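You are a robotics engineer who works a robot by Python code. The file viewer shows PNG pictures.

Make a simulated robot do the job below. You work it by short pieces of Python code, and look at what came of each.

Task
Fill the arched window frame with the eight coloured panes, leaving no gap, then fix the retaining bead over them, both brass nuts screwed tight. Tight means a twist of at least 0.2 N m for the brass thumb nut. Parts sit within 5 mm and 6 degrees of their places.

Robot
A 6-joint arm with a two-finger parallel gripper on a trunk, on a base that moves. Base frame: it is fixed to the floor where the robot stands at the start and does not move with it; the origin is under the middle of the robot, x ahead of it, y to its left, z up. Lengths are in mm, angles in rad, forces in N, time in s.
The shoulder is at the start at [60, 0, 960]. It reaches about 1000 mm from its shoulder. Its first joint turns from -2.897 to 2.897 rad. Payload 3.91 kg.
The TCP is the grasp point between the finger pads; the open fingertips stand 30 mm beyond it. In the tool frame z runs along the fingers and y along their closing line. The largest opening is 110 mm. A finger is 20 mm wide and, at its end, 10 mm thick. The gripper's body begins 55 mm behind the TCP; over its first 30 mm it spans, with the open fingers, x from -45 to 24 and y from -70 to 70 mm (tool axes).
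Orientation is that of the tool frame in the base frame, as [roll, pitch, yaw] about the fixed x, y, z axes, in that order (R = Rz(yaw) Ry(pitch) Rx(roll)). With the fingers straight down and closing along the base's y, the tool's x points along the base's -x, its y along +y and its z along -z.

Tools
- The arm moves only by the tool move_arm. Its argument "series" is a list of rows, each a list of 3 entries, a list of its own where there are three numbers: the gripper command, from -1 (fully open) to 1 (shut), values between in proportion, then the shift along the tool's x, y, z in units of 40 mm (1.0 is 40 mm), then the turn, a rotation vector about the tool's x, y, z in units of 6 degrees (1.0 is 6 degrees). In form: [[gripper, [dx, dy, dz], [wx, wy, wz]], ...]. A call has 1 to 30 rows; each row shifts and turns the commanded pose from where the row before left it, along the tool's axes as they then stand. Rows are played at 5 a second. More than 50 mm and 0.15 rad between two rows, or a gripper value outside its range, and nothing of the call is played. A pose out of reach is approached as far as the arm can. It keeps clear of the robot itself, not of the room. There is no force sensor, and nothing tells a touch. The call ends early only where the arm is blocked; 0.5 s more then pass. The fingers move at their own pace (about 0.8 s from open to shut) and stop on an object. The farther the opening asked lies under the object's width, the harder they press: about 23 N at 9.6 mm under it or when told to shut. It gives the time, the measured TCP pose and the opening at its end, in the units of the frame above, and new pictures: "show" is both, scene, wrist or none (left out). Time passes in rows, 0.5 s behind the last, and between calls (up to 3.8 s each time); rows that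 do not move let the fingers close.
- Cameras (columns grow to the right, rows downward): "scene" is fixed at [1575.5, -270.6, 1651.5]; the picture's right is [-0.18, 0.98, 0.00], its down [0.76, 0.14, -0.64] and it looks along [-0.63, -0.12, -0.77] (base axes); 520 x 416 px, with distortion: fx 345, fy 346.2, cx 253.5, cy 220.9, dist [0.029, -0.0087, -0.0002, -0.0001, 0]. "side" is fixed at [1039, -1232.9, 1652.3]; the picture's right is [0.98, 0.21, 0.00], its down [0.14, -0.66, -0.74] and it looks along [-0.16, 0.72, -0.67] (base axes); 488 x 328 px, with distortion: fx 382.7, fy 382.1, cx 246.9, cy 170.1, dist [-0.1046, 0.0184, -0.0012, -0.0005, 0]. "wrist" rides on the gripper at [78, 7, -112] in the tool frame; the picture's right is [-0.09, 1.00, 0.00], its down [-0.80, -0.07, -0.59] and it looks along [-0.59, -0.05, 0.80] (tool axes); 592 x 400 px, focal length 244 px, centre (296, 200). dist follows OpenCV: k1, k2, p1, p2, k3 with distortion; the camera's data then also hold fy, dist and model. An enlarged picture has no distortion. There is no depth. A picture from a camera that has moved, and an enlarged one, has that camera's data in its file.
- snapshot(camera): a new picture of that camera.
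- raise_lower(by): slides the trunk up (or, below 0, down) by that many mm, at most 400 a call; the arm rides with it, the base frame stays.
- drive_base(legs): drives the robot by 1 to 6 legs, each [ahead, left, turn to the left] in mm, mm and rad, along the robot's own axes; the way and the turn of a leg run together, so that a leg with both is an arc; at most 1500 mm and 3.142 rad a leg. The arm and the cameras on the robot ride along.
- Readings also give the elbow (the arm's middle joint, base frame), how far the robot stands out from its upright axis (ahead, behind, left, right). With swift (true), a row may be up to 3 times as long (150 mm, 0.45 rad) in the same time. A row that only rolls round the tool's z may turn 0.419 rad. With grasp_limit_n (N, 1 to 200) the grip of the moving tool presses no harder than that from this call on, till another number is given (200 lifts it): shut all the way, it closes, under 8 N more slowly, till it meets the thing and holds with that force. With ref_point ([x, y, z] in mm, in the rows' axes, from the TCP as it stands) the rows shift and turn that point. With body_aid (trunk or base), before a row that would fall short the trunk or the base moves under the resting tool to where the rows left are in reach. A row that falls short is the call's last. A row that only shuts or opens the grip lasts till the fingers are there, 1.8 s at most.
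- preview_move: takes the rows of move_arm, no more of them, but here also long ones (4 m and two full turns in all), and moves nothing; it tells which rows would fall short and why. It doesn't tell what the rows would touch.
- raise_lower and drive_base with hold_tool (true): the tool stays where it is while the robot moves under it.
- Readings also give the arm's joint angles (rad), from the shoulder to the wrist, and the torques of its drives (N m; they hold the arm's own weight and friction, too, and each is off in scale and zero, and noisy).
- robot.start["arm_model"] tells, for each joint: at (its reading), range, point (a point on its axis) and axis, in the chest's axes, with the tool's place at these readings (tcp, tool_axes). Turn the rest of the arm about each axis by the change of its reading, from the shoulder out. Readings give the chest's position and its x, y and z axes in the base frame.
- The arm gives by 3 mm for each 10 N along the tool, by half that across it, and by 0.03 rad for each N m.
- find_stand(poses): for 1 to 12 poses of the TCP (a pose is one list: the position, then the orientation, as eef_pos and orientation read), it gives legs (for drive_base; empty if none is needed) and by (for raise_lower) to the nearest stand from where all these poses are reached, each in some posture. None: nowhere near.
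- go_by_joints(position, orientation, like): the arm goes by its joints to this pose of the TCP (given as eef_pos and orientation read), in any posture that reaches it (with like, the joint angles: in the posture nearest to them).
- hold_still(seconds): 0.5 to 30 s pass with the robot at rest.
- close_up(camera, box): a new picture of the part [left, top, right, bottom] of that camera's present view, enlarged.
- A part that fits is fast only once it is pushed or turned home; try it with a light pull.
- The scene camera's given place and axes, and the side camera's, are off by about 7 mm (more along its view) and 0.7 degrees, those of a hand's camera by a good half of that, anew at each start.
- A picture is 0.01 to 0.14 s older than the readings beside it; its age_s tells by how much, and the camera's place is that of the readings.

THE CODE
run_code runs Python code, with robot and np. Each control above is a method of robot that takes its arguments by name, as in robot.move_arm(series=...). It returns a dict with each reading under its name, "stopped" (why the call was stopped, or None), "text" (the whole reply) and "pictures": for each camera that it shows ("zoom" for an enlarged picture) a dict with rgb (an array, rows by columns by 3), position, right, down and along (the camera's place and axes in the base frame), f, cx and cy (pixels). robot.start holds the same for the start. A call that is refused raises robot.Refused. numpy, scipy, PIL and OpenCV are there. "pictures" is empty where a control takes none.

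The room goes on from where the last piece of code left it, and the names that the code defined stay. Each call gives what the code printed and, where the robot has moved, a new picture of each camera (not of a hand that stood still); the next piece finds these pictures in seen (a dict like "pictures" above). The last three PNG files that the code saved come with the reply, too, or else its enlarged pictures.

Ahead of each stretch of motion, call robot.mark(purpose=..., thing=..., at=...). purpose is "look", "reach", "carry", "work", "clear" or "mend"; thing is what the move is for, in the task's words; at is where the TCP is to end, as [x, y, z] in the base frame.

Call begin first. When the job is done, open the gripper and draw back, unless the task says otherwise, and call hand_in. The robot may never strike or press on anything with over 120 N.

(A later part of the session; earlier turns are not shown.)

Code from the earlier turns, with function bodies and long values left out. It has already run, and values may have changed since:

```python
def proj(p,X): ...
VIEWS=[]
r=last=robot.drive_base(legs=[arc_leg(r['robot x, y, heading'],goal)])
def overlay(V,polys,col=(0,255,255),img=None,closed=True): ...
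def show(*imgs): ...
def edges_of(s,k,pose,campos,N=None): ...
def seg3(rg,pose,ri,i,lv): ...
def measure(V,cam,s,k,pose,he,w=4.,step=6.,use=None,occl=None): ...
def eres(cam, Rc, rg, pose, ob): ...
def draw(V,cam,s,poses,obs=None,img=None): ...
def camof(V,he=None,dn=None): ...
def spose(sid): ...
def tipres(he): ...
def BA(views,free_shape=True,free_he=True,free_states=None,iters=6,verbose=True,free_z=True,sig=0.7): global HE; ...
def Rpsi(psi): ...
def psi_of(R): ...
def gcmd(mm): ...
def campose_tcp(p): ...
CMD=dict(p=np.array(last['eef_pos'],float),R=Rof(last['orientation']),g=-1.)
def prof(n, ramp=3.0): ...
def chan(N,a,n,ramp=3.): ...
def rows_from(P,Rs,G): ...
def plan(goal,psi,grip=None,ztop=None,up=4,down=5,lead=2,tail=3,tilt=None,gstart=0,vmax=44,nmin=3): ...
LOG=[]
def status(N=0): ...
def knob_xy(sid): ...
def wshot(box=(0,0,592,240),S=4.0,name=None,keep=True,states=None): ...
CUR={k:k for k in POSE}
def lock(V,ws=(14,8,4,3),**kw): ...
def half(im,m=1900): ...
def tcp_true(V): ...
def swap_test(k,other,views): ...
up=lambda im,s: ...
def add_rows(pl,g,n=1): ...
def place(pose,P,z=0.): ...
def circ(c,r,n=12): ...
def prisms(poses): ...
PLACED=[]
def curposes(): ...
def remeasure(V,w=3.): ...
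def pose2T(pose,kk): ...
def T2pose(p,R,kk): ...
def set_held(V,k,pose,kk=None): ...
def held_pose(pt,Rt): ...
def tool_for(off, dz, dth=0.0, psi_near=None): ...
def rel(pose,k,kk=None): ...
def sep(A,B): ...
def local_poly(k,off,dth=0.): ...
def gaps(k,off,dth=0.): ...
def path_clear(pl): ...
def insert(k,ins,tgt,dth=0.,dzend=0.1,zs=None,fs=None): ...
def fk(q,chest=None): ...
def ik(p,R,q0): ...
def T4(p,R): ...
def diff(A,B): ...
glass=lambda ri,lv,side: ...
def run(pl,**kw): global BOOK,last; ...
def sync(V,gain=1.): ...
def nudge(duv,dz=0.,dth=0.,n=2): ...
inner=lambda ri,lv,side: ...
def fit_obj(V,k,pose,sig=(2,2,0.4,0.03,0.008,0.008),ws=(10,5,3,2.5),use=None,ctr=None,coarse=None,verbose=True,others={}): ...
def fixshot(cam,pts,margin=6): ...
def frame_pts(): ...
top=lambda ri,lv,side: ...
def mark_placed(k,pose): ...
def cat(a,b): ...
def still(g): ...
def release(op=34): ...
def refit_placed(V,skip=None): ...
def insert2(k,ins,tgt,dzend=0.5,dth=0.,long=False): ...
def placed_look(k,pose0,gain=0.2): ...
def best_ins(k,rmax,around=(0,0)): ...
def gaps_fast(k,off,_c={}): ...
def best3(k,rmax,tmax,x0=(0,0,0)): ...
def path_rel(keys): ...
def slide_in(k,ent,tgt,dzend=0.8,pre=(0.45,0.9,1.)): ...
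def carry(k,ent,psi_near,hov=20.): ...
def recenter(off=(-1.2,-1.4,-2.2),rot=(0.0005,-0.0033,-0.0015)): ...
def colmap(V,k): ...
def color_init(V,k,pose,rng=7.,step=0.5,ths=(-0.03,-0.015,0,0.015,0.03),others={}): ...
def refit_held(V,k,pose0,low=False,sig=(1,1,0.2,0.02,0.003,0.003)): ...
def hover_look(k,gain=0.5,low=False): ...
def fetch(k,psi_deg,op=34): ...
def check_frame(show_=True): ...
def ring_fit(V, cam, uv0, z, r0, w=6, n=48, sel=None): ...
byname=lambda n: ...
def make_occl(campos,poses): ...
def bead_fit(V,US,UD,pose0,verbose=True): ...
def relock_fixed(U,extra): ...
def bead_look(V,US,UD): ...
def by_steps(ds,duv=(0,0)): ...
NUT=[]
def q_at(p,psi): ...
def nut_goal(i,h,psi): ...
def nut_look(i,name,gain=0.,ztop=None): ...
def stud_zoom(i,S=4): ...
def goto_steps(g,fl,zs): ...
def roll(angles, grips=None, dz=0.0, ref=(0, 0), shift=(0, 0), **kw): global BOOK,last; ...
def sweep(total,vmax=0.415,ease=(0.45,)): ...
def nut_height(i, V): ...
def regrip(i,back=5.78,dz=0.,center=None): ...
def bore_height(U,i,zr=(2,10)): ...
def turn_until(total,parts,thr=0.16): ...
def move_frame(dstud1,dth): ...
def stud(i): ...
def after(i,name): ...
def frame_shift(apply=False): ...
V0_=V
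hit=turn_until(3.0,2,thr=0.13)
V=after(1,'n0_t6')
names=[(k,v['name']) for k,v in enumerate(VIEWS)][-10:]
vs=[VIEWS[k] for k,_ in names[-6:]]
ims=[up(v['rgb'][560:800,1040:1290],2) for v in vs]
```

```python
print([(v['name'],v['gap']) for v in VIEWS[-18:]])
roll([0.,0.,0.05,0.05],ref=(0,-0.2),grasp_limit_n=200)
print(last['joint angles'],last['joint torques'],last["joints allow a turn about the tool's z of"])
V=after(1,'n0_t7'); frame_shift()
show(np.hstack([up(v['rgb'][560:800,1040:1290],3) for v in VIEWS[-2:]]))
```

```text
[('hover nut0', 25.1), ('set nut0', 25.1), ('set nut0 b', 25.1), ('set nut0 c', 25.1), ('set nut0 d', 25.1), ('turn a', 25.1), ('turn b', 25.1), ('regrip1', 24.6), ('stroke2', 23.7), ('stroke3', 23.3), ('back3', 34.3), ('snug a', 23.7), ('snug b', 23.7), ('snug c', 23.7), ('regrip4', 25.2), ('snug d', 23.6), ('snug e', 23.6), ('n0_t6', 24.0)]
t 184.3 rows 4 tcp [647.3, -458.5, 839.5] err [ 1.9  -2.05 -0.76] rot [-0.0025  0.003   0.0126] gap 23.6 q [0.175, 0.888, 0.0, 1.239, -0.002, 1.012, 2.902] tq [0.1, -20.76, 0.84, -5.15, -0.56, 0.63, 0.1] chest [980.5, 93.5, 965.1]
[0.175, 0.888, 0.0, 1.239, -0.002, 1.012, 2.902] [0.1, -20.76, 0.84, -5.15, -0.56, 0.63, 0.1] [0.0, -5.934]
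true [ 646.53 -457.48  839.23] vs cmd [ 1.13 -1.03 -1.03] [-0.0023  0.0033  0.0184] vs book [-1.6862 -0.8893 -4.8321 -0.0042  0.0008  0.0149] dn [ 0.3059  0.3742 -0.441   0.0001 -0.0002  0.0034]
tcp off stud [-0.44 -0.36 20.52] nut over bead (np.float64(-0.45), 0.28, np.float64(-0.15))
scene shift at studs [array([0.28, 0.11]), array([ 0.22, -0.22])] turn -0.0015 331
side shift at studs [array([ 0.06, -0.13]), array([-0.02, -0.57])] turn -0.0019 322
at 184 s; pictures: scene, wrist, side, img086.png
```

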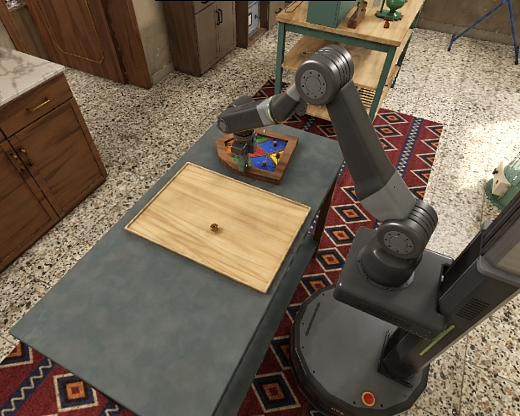

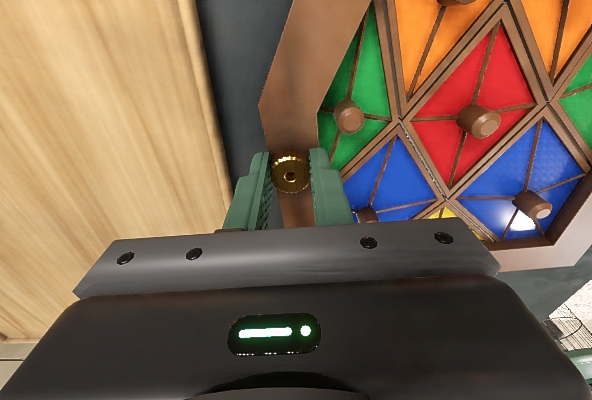

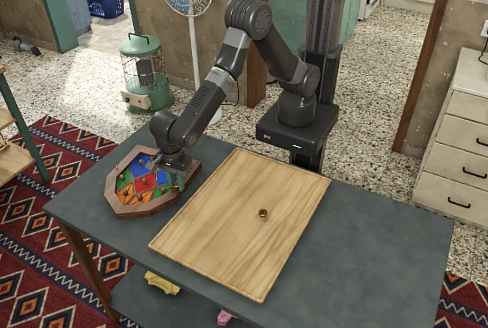

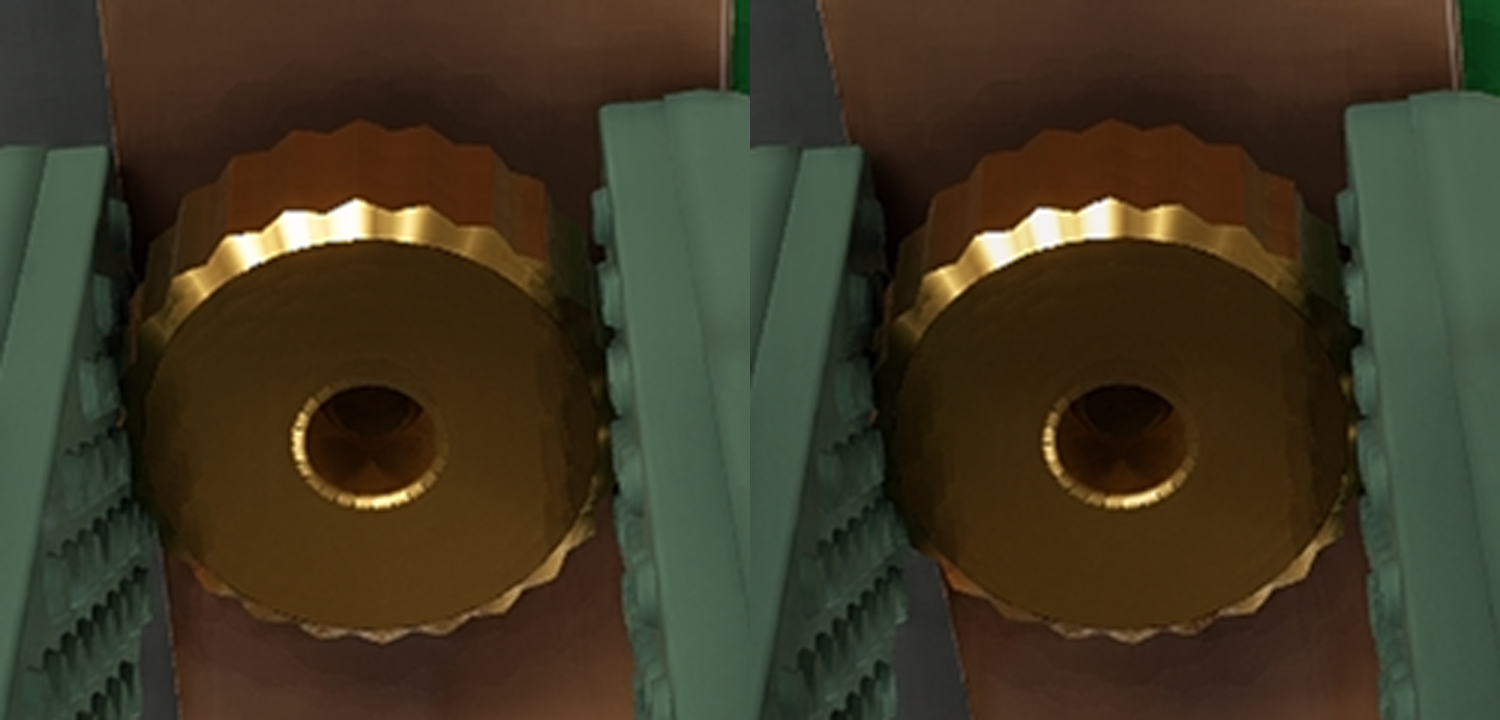

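```python
regrip(1,np.pi,dz=-0.5)
print(last['joint torques'])
V=after(1,'n0_rg5')
roll([0.08,0.08],ref=(0,-0.2))
V=after(1,'n0_t8'); frame_shift()
show(np.hstack([up(v['rgb'][560:800,1040:1290],3) for v in VIEWS[-2:]]))
```

```text
t 187.8 rows 11 tcp [647.5, -458.2, 839.1] err [ 1.71 -1.66 -1.66] rot [ 0.0034 -0.0027  0.007 ] gap 23.6 q [0.175, 0.892, 0.0, 1.234, -0.002, 1.023, -0.232] tq [-0.36, -21.91, 0.97, -6.53, -0.55, 0.5, 0.08] chest [980.4, 93.4, 965.0]
[-0.36, -21.91, 0.97, -6.53, -0.55, 0.5, 0.08]
true [ 647.12 -457.55  838.47] vs cmd [ 1.33 -1.01 -2.29] [0.0038 0.0029 0.0072] vs book [-1.4874 -0.8673 -6.0881  0.0019  0.0004  0.0037] dn [ 0.0631  0.0715  0.0026  0.0004  0.0035 -0.0002]
tcp off stud [ 0.15 -0.43 19.76] nut over bead (np.float64(-0.45), 0.3, np.float64(-0.3))
t 188.5 rows 2 tcp [647.5, -458.2, 839.1] err [ 1.72 -1.63 -1.66] rot [0.0018 0.0019 0.01  ] gap 23.6 q [0.175, 0.892, 0.0, 1.234, -0.002, 1.021, -0.075] tq [-1.73, -22.15, 0.84, -6.92, -0.17, 0.21, 0.2] chest [980.3, 93.7, 965.0]
true [ 647.07 -457.94  838.62] vs cmd [ 1.29 -1.37 -2.15] [0.0059 0.002  0.0103] vs book [-1.5221 -1.2285 -5.947   0.004  -0.0005  0.0068] dn [-0.4796  1.6814 -1.3332  0.0019  0.0012 -0.002 ]
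tcp off stud [ 0.11 -0.83 19.9 ] nut over bead (np.float64(0.4), 0.3, np.float64(-0.15))
scene shift at studs [array([0.4 , 0.09]), array([ 0.34, -0.24])] turn -0.0014 329
side shift at studs [array([ 0.18, -0.14]), array([ 0.1 , -0.59])] turn -0.002 316
at 188 s; pictures: scene, wrist, side, img087.png
```

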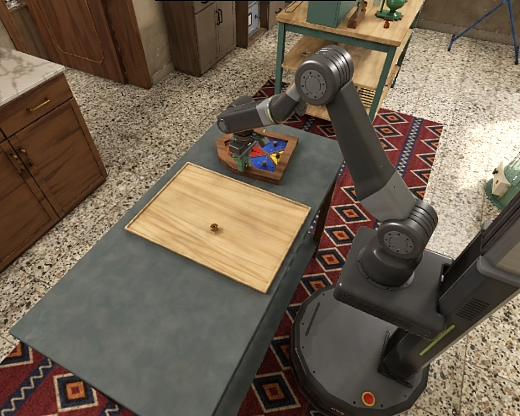

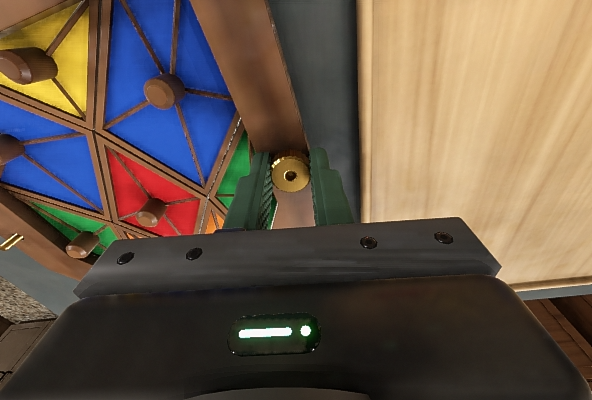

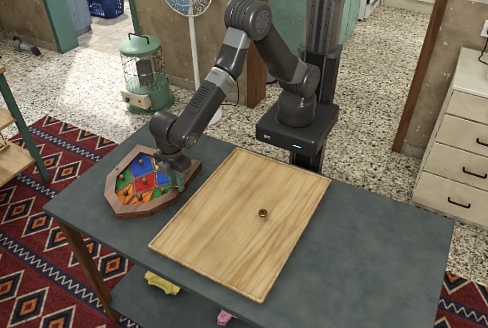

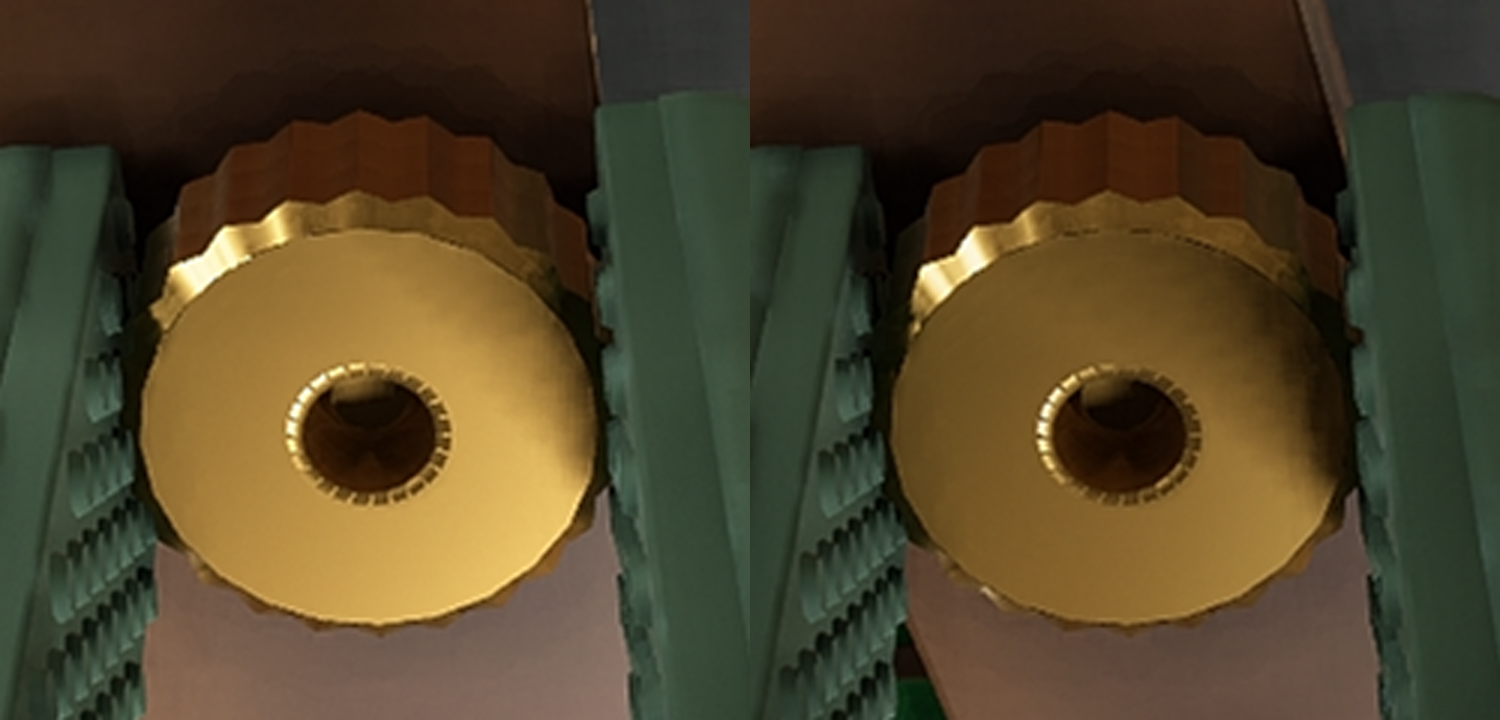

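```python
roll([0.1,0.1],ref=(0,-0.2))
V=after(1,'n0_t9'); frame_shift()
show(np.hstack([up(v['rgb'][560:800,1040:1290],3) for v in VIEWS[-2:]]))
```

```text
t 189.4 rows 2 tcp [647.5, -458.2, 839.1] err [ 1.74 -1.59 -1.66] rot [ 0.0034 -0.0003  0.005 ] gap 23.6 q [0.175, 0.892, 0.0, 1.236, -0.003, 1.019, 0.129] tq [-1.8, -22.42, 0.95, -6.74, -0.16, 0.13, 0.21] chest [980.3, 93.8, 965.0]
true [ 647.29 -457.61  839.13] vs cmd [ 1.53 -1.   -1.64] [0.0019 0.0017 0.0073] vs book [-1.2819 -0.8599 -5.4354  0.0001 -0.0009  0.0037] dn [-0.6693 -0.0229 -0.6125 -0.0003  0.0015  0.0008]
tcp off stud [ 0.33 -0.49 20.42] nut over bead (np.float64(0.2), 0.29, np.float64(0.0))
scene shift at studs [array([0.39, 0.11]), array([ 0.33, -0.24])] turn -0.0015 326
side shift at studs [array([ 0.18, -0.1 ]), array([ 0.1 , -0.57])] turn -0.0021 326
at 189 s; pictures: scene, wrist, side, img088.png
```

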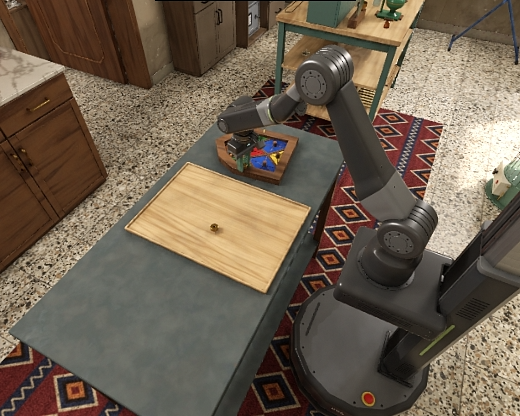

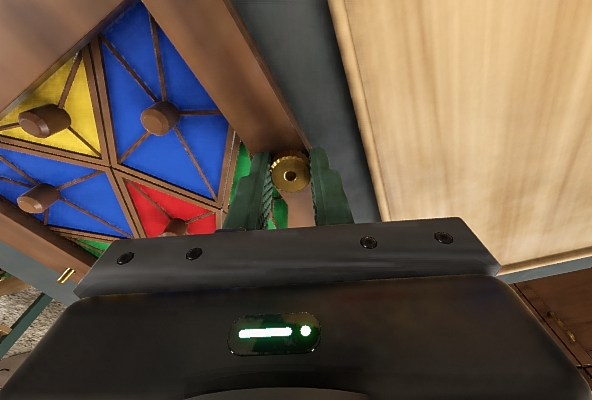

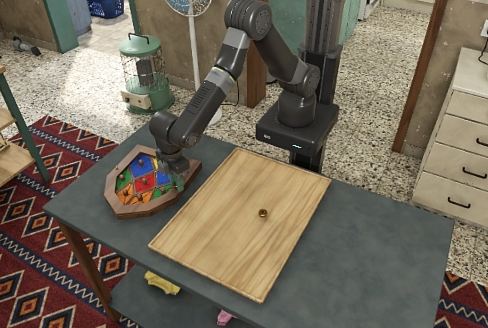

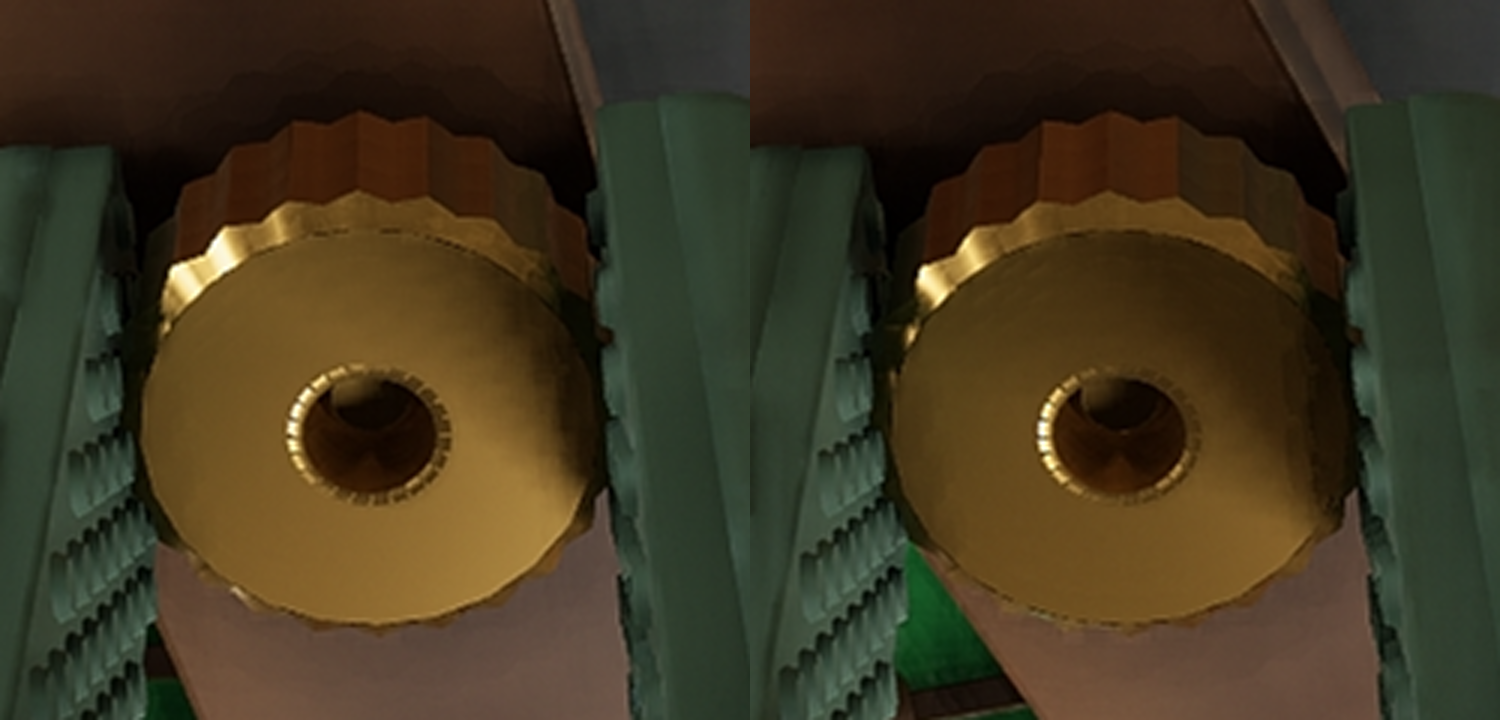

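```python
roll([0.1,0.15,0.1],ref=(0,-0.2))
V=after(1,'n0_t10'); frame_shift()
show(np.hstack([up(v['rgb'][560:800,1040:1290],3) for v in VIEWS[-2:]]))
```

```text
t 190.3 rows 3 tcp [647.4, -458.2, 839.1] err [ 1.69 -1.54 -1.66] rot [ 0.0028 -0.004   0.01  ] gap 23.6 q [0.175, 0.892, 0.0, 1.232, 0.002, 1.025, 0.471] tq [-1.43, -22.16, 0.9, -7.53, -0.12, 0.04, 0.28] chest [980.3, 93.7, 965.0]
true [ 646.82 -457.98  838.88] vs cmd [ 1.11 -1.32 -1.88] [ 0.0055 -0.0035  0.0112] vs book [-1.7087 -1.18   -5.68    0.0037 -0.006   0.0077] dn [-0.1193  0.3973 -0.4278  0.0013 -0.0004 -0.0001]
tcp off stud [-0.15 -0.86 20.17] nut over bead (np.float64(0.4), 0.28, np.float64(0.0))
scene shift at studs [array([0.4, 0.1]), array([ 0.34, -0.25])] turn -0.0015 325
side shift at studs [array([ 0.19, -0.07]), array([ 0.1 , -0.55])] turn -0.0021 341
at 190 s; pictures: scene, wrist, side, img089.png
```

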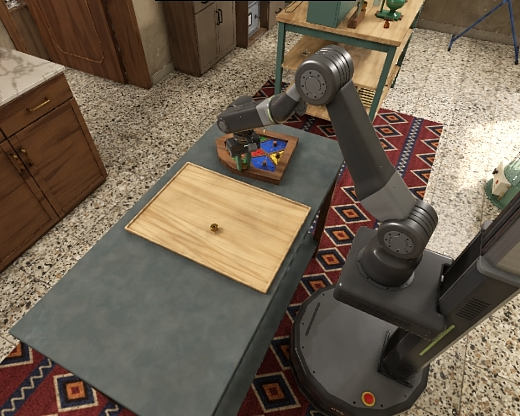

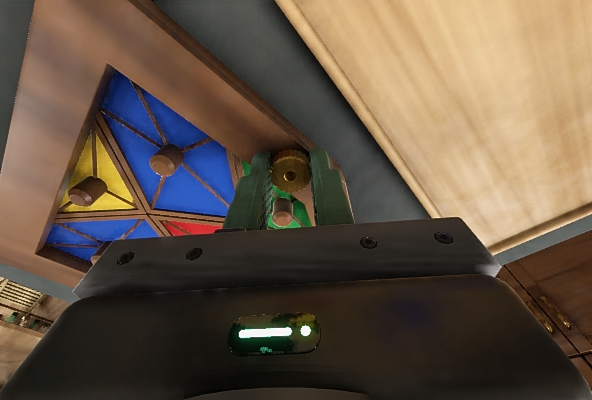

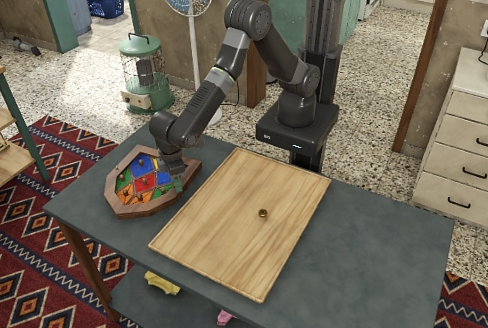

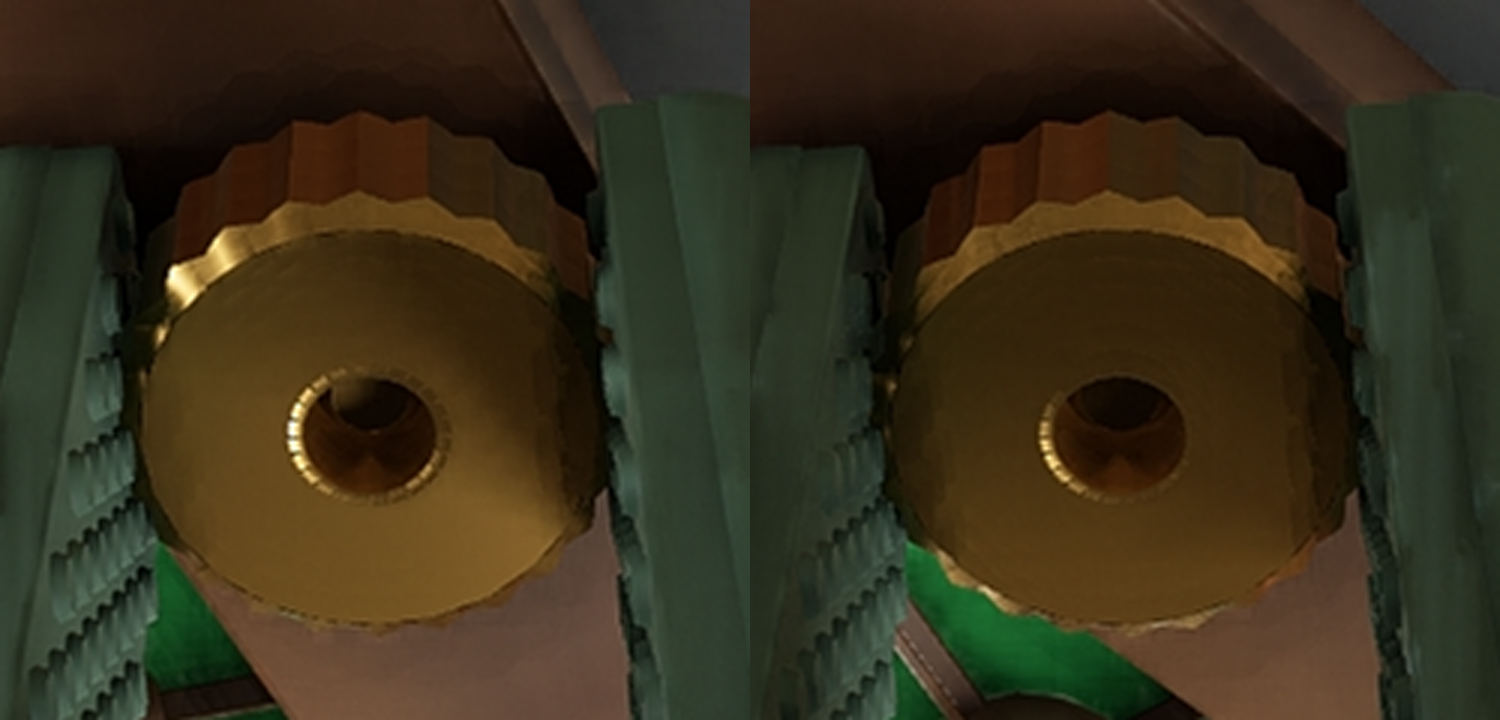

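```python
roll([0.15,0.15],ref=(0,-0.2))
V=after(1,'n0_t11'); frame_shift()
show(np.hstack([up(v['rgb'][560:800,1040:1290],3) for v in VIEWS[-2:]]))
```

```text
t 191.0 rows 2 tcp [647.3, -459.6, 838.8] err [ 1.64 -2.92 -1.96] rot [ 0.0018 -0.0012  0.009 ] gap 23.8 q [0.175, 0.892, 0.0, 1.236, -0.002, 1.021, 0.775] tq [-1.81, -22.42, 0.85, -6.98, -0.16, 0.05, 0.23] chest [980.4, 93.8, 965.0]
true [ 646.99 -458.01  838.97] vs cmd [ 1.33 -1.32 -1.8 ] [ 0.0047 -0.001   0.0121] vs book [-1.4821 -1.1805 -5.5939  0.0028 -0.0035  0.0086] dn [-0.3284  0.6506  0.0748  0.0024  0.0003  0.001 ]
tcp off stud [ 0.03 -0.89 20.26] nut over bead (np.float64(-0.05), 0.22, np.float64(0.45))
scene shift at studs [array([0.39, 0.1 ]), array([ 0.33, -0.26])] turn -0.0016 325
side shift at studs [array([ 0.19, -0.05]), array([ 0.11, -0.53])] turn -0.0021 346
at 191 s; pictures: scene, wrist, side, img090.png
```

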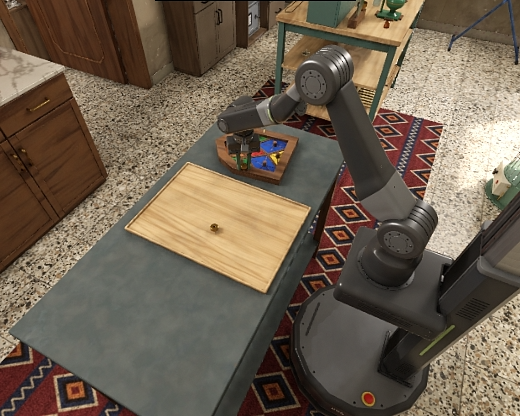

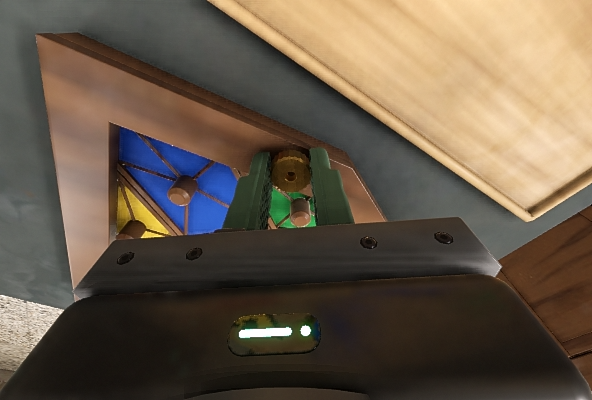

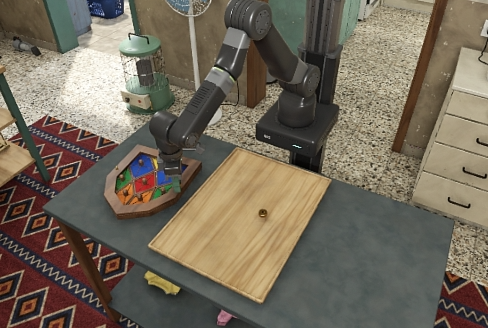

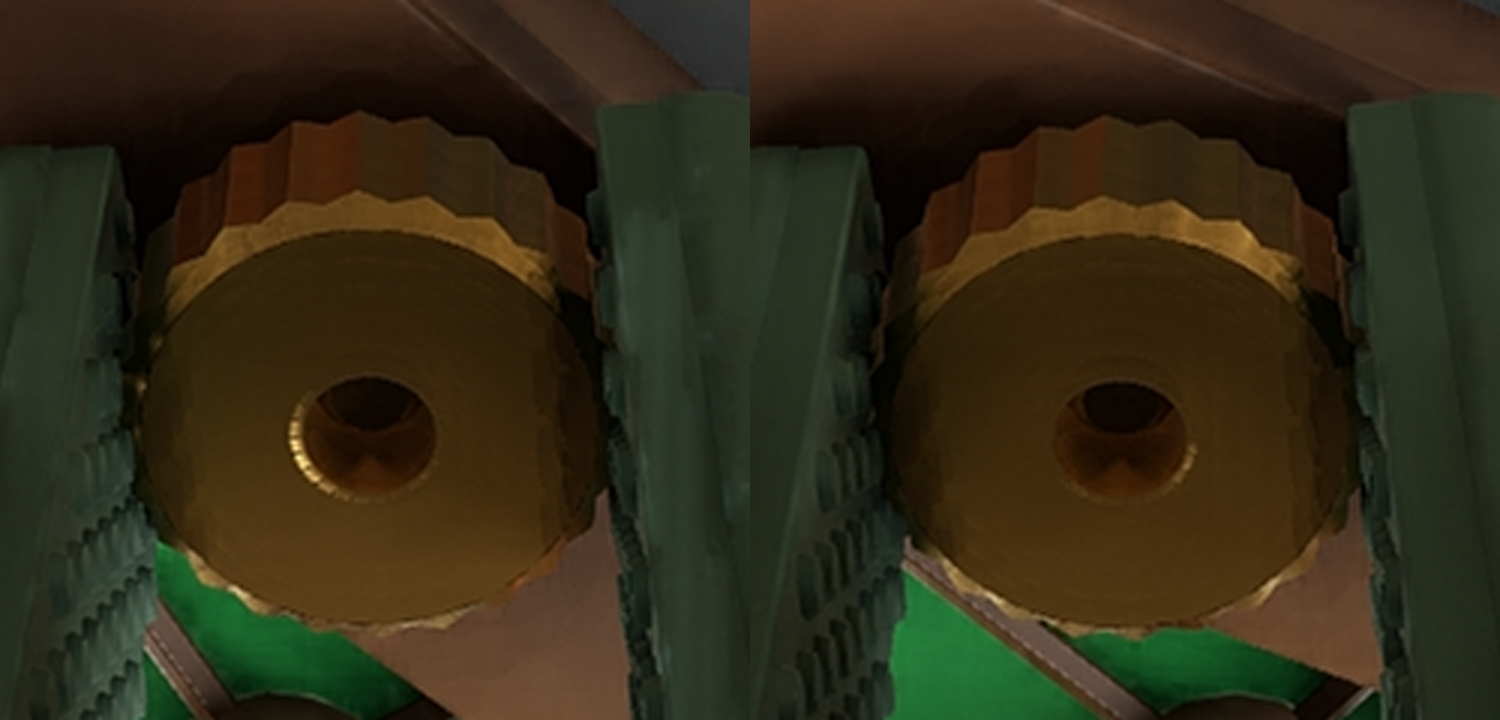

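```python
r=robot.snapshot(camera='wrist'); print({k:v for k,v in r.items() if k not in('pictures',)})
for L in LOG[-40:]: print(L[0],L[5][6],L[6][6])
```

```text
{'stopped': None, 'text': 'taken', 'taken': ''}
100.2 -0.74 -0.08
106.1 1.765 -0.05
106.8 1.765 -0.07
108.5 1.765 -0.02
109.3 1.759 0.0
114.7 0.71 0.0
115.8 0.709 -0.04
121.7 -0.62 -0.07
122.8 -0.62 -0.02
124.9 -0.621 0.02
125.8 -0.621 0.0
131.7 -1.566 -0.08
135.3 -2.88 0.02
136.9 -2.873 0.01
137.6 -2.875 -0.04
138.6 -2.883 -0.06
139.2 -2.883 -0.01
141.4 0.002 -0.05
143.6 2.894 0.0
148.3 -2.88 -0.07
151.9 2.899 -0.03
156.6 -2.876 -0.06
158.8 0.012 -0.01
161.0 2.908 0.01
165.4 -2.878 0.01
166.4 -2.876 0.01
168.7 -0.983 -0.05
170.3 0.922 0.0
171.8 2.873 -0.03
176.7 -2.896 0.0
178.3 -1.384 -0.06
179.5 -0.19 0.03
181.1 1.311 -0.03
183.2 2.808 -0.05
184.3 2.902 0.1
187.8 -0.232 0.08
188.5 -0.075 0.2
189.4 0.129 0.21
190.3 0.471 0.28
191.0 0.775 0.23
at 191 s; pictures: none, as the robot has not moved
```

```python
roll([0.15,0.3,0.15],ref=(0,-0.2))
V=after(1,'n0_t12'); frame_shift()
show(np.hstack([up(v['rgb'][560:800,1040:1290],3) for v in VIEWS[-2:]]))
```

```text
t 191.9 rows 3 tcp [647.5, -459.7, 838.6] err [ 1.96 -3.01 -2.16] rot [ 0.0003 -0.0003  0.    ] gap 23.7 q [0.175, 0.888, 0.0, 1.239, 0.0, 1.016, 1.382] tq [0.16, -23.31, 0.77, -6.69, -1.02, 0.41, -0.12] chest [980.4, 90.5, 964.8]
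true [ 646.87 -457.8   838.63] vs cmd [ 1.33 -1.11 -2.13] [ 0.0006 -0.0018  0.0036] vs book [-1.486  -0.9689 -5.9302 -0.0013 -0.0043  0.0001] dn [ 1.0745 -0.4285 -0.0683  0.0008 -0.0018  0.0036]
tcp off stud [-0.1  -0.68 19.92] nut over bead (np.float64(-0.25), 0.3, np.float64(0.15))
scene shift at studs [array([0.36, 0.11]), array([ 0.29, -0.28])] turn -0.0017 331
side shift at studs [array([ 0.17, -0.04]), array([ 0.07, -0.6 ])] turn -0.0025 339
at 192 s; pictures: scene, wrist, side, img091.png
```

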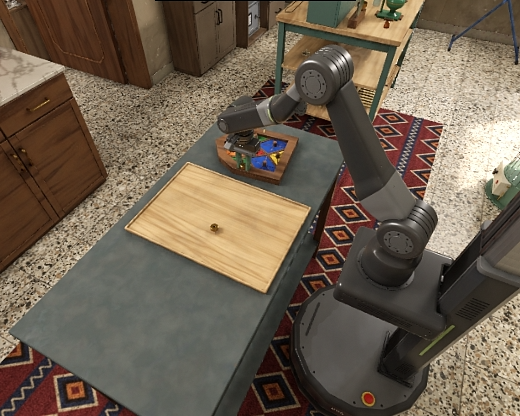

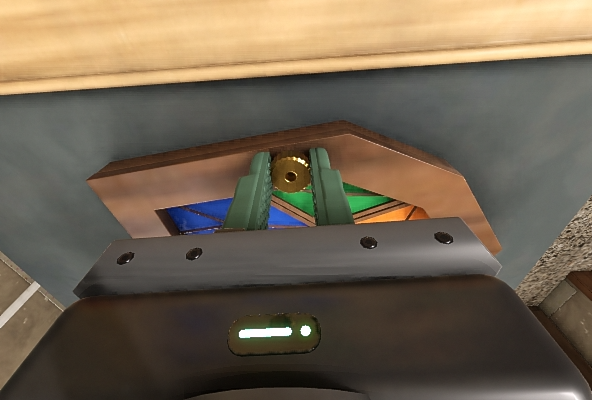

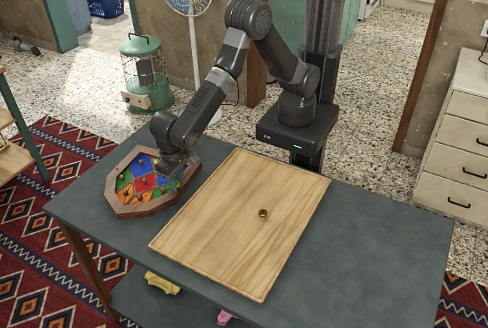

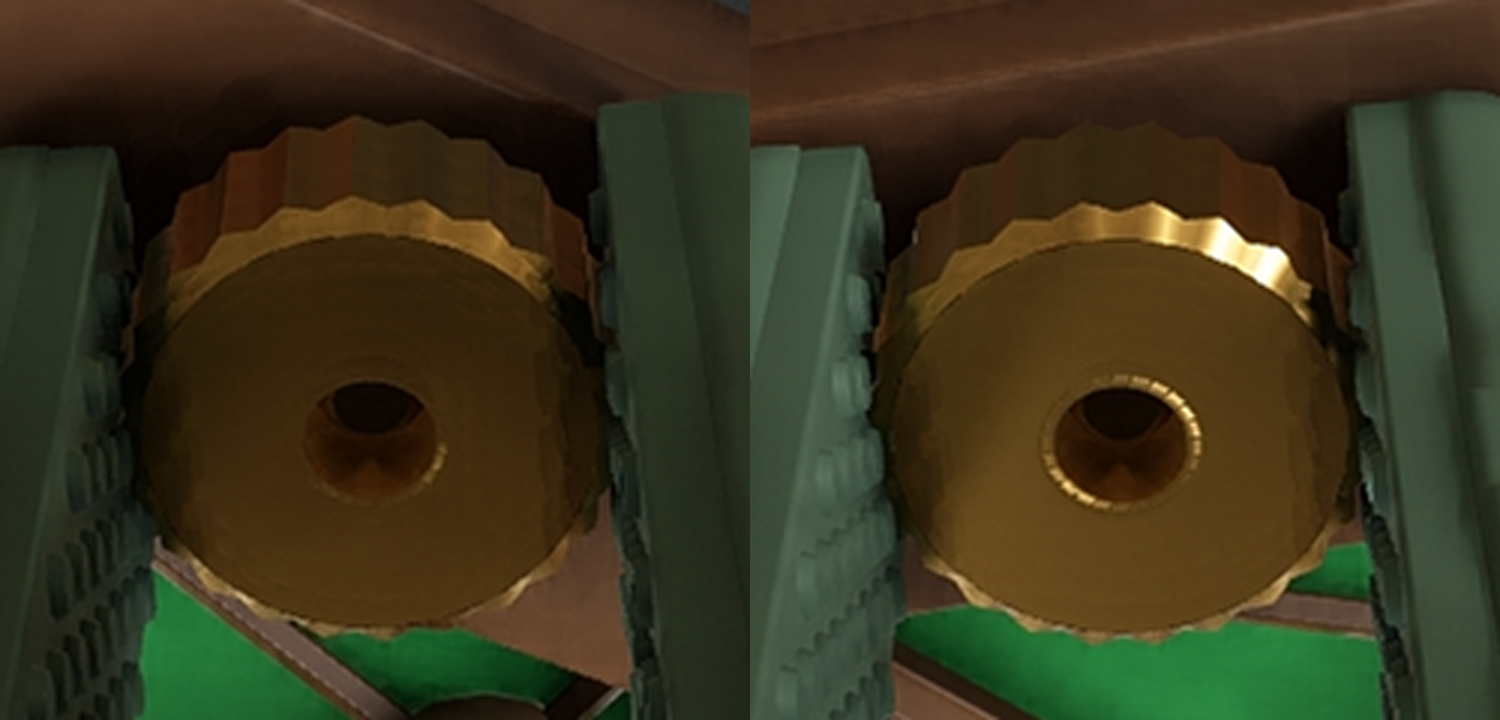

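```python
frame_shift(apply=True)
print(CMD['psi'],q_at(NUT[1]+[0,0,19.5],-1.8),q_at(nut_goal(0,4.5,0.52),0.52))
robot.mark(purpose='clear',thing='brass thumb nut',at=[646,-457,866])
recenter(off=(-1.8,-0.6,-4.5)); p_here=CMD['p'].copy()
recenter(off=(-2,-1,-2.2))
g=NUT[1]+[0,0,19.5]
pl=plan(g,-1.8,gcmd(42),ztop=884,up=4,down=6,lead=3,tail=4)
print(len(pl['P'])); print(np.c_[pl['P'],pl['A'],pl['G']].round(2))
```

```text
scene shift at studs [array([0.36, 0.11]), array([ 0.29, -0.28])] turn -0.0017 331
side shift at studs [array([ 0.17, -0.04]), array([ 0.07, -0.6 ])] turn -0.0024 338
-3.4126201114138506 [-0.33732204  0.83751485  0.          1.42281159  0.00158659  0.8848743   0.2809962 ] [ 0.50303127  1.13675635  0.          0.6648644  -0.00187545  1.34322363 -2.87792409]
22
[[ 646.36 -457.83  846.14   -3.41    0.24]
 [ 646.36 -457.83  863.18   -3.41    0.24]
 [ 646.36 -457.83  880.22   -3.41    0.24]
 [ 648.38 -458.12  884.     -3.4     0.24]
 [ 660.08 -459.79  884.     -3.33    0.24]
 [ 681.46 -462.84  884.     -3.21    0.24]
 [ 704.86 -466.18  884.     -3.08    0.24]
 [ 728.26 -469.52  884.     -2.94    0.24]
 [ 751.66 -472.86  884.     -2.81    0.24]
 [ 775.06 -476.2   884.     -2.67    0.24]
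 [ 798.47 -479.53  884.     -2.54    0.24]
 [ 821.87 -482.87  884.     -2.4     0.24]
 [ 845.27 -486.21  884.     -2.27    0.24]
 [ 868.67 -489.55  884.     -2.14    0.24]
 [ 892.07 -492.89  884.     -2.      0.24]
 [ 913.45 -495.94  884.     -1.88    0.24]
 [ 925.15 -497.61  881.79   -1.81    0.24]
 [ 927.17 -497.9   870.08   -1.8     0.24]
 [ 927.17 -497.9   852.21   -1.8     0.24]
 [ 927.17 -497.9   834.34   -1.8     0.24]
 [ 927.17 -497.9   822.63   -1.8     0.24]
 [ 927.17 -497.9   820.43   -1.8     0.24]]
at 192 s; pictures: 1337_zoom.png, 1338_zoom.png, 1339_zoom.png
```

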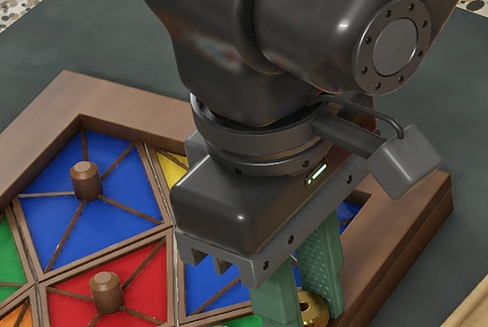

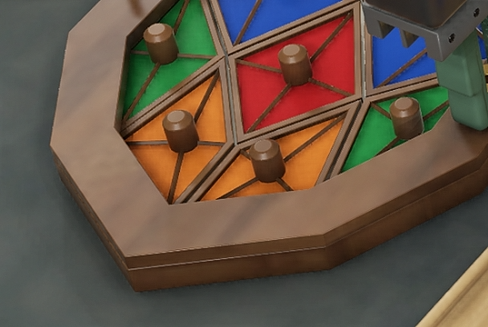

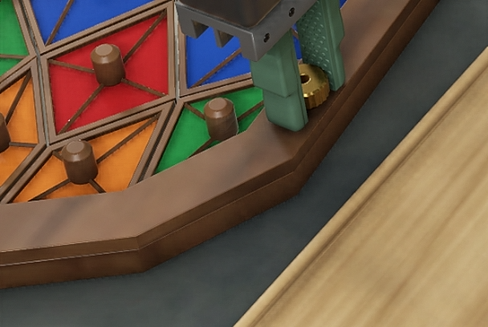

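```python
robot.mark(purpose='clear',thing='brass thumb nut',at=[646,-458,840])
run(still(gcmd(36)))
robot.mark(purpose='reach',thing='second brass thumb nut',at=[float(x) for x in g.round(0)])
pl=plan(g,-1.8,gcmd(42),ztop=884,up=4,down=6,lead=3,tail=4)
run(pl)
V=wshot((0,0,592,240),4,'over nut1',states=[CUR[j] for j in PLACED]+[CUR['BD']])
c=camof(V); pt,Rt=V['tcp'],V['Rt']; print(pt,CMD['p'])
uv0=proj(c,NUT[1])[0]; x,e=ring_fit(V,c,uv0,NUT[1][2],11.5,w=10); h,e2=ring_fit(V,c,proj(c,np.r_[x[:2],NUT[1][2]])[0],NUT[1][2],3.35,w=3)
print(x,e,h,e2,'in hand',Rt.T@(np.r_[x[:2],NUT[1][2]]-pt))
im=overlay(dict(c,rgb=V['rgb'].copy()),[np.c_[circ(h[:2],h[2],40),np.full(40,NUT[1][2])],np.c_[circ(x[:2],x[2],40),np.full(40,NUT[1][2])]])
show(up(im[500:860,940:1390],3))
```

```text
t 192.8 rows 1 tcp [647.0, -457.7, 839.1] err [ 0.64  0.13 -3.26] rot [-0.0021  0.0005 -0.003 ] gap 35.8 q [0.176, 0.89, 0.0, 1.239, 0.0, 1.014, 1.384] tq [-0.7, -22.09, 0.75, -7.85, -0.77, 0.06, -0.08] chest [979.2, 92.4, 965.4]
t 197.6 rows 22 tcp [928.3, -497.7, 817.5] err [ 1.13  0.2  -2.93] rot [0.0021 0.0001 0.0024] gap 41.5 q [-0.339, 0.84, 0.0, 1.428, 0.003, 0.88, 0.279] tq [-0.56, -20.54, 0.85, -6.57, -0.73, -0.07, 0.01] chest [981.3, 92.3, 965.5]
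[ 928.85599358 -497.8948836   816.48482134] [ 927.17309078 -497.90165198  820.42516938]
[ 927.26092625 -497.27164379   11.39785304] 0.05603275324343748 [ 927.22954536 -497.03738254    3.57178113] 0.09781128608405854 in hand [ 0.24792599 -1.68848151 15.56030205]
at 198 s; pictures: scene, wrist, side, img092.png
```

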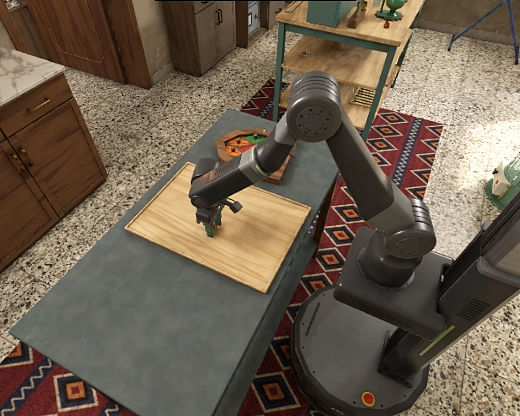

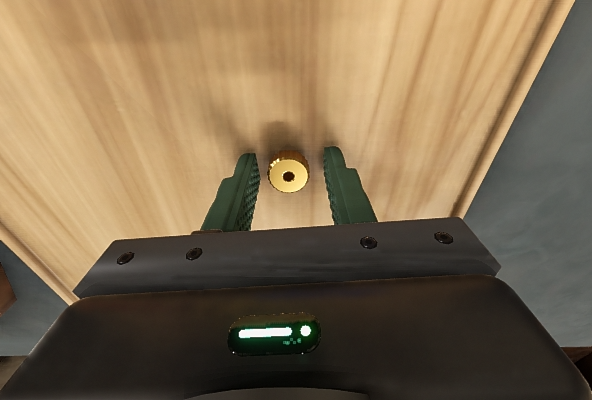

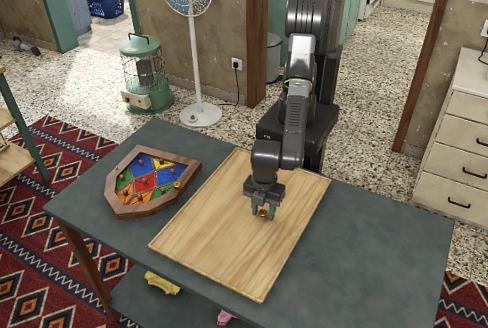

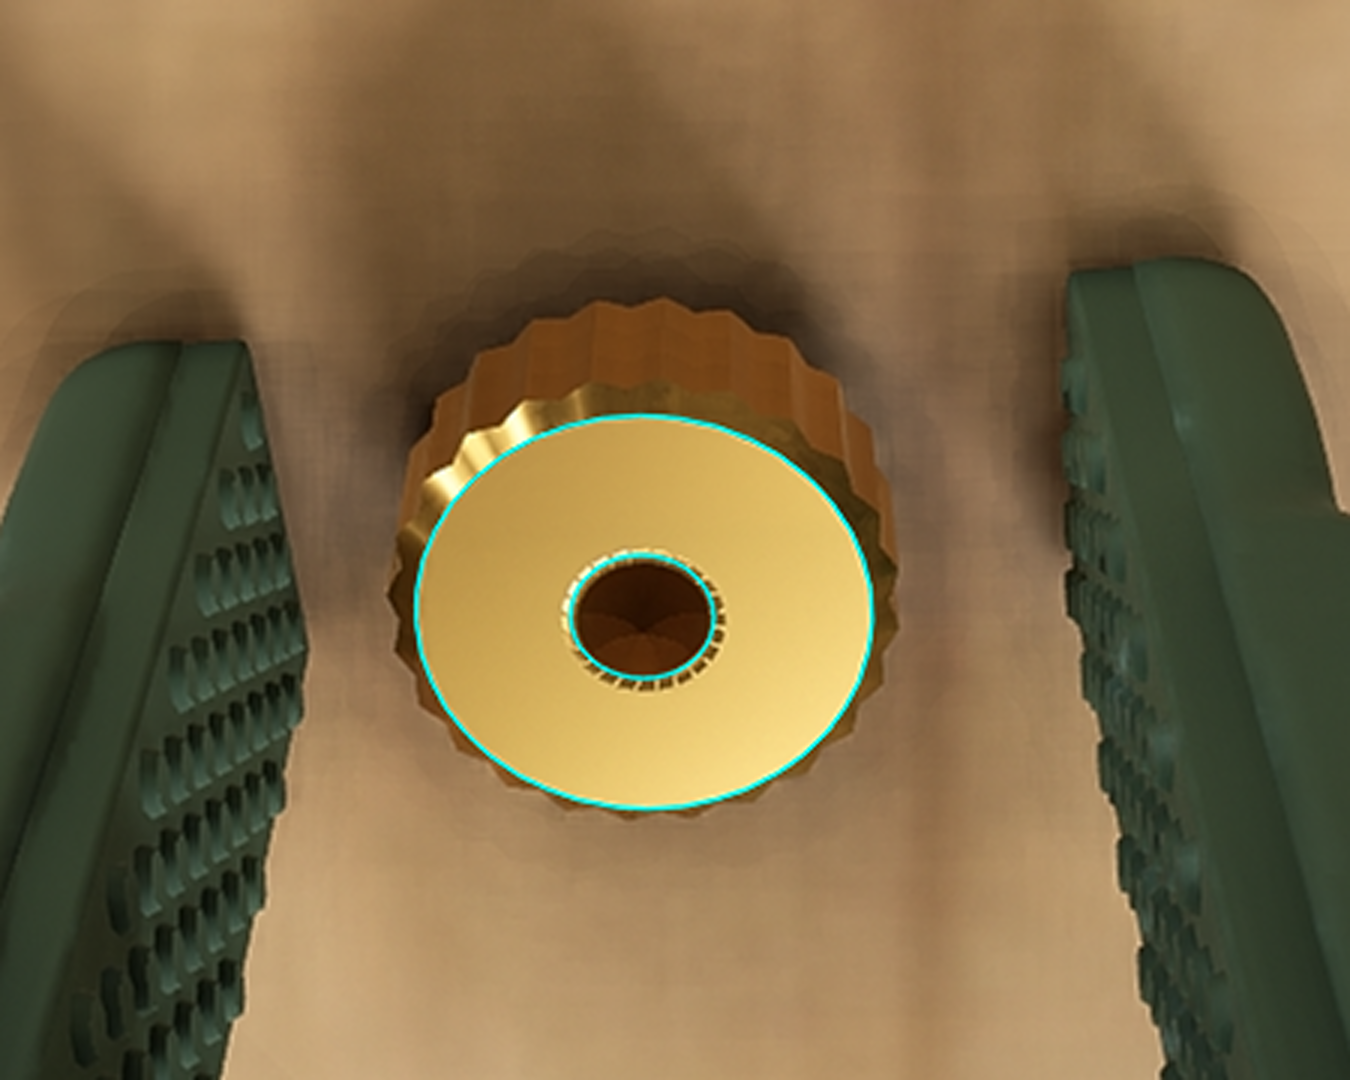

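```python
run(still(1.))
V=wshot((200,110,380,240),4,'grip nut1',states=[CUR[j] for j in PLACED]+[CUR['BD']],keep=False)
def inhand(V):
    c=camof(V); pt,Rt=V['tcp'],V['Rt']; out=[]
    for zz in (15.,16.,17.,18.,19.):
        X=pt+Rt@np.array([0,-0.3,zz]); uv0=proj(c,X)[0]; x,e=ring_fit(V,c,uv0,X[2],11.5,w=10); h,e2=ring_fit(V,c,proj(c,np.r_[x[:2],X[2]])[0],X[2],3.35,w=3)
        print(zz,'r',x[2].round(3),h[2].round(2),'face',(Rt.T@(np.r_[x[:2],X[2]]-pt)).round(2),'hole',(Rt.T@(np.r_[h[:2],X[2]]-pt)).round(2),round(e,3))
inhand(V)
print('nut 0 earlier'); inhand([v for v in VIEWS if v['name']=='hover nut0'][0])
show(stud_zoom(1))
```

```text
t 198.6 rows 1 tcp [928.7, -498.0, 817.5] err [ 1.53 -0.1  -2.93] rot [-0.0004  0.0028  0.0024] gap 25.0 q [-0.342, 0.84, 0.0, 1.429, 0.0, 0.876, 0.284] tq [-0.23, -21.15, 0.81, -6.78, -0.71, -0.02, -0.04] chest [981.3, 92.3, 965.5]
15.0 r 11.387 3.53 face [-0.04 -0.39 15.  ] hole [ 0.08 -0.51 15.  ] 0.039
16.0 r 11.483 3.56 face [-0.63 -0.45 16.  ] hole [-0.49 -0.57 16.  ] 0.037
17.0 r 11.577 3.58 face [-1.25 -0.51 17.  ] hole [-1.17 -0.67 17.  ] 0.046
18.0 r 11.665 3.62 face [-1.84 -0.59 18.  ] hole [-1.68 -0.71 18.  ] 0.04
19.0 r 12.481 3.66 face [-1.53 -0.68 19.  ] hole [-2.2  -0.71 19.  ] 0.204
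nut 0 earlier
15.0 r 11.243 3.28 face [ 0.48 -0.54 15.  ] hole [ 0.53 -0.59 15.  ] 0.02
16.0 r 11.335 3.3 face [-0.11 -0.6  16.  ] hole [-0.06 -0.66 16.  ] 0.019
17.0 r 11.425 3.33 face [-0.69 -0.67 17.  ] hole [-0.65 -0.73 17.  ] 0.025
18.0 r 11.516 3.35 face [-1.29 -0.76 18.  ] hole [-1.25 -0.79 18.  ] 0.032
19.0 r 12.604 3.39 face [-0.82 -0.72 19.  ] hole [-1.81 -0.85 19.  ] 0.111
at 199 s; pictures: scene, wrist, side, img093.png
```

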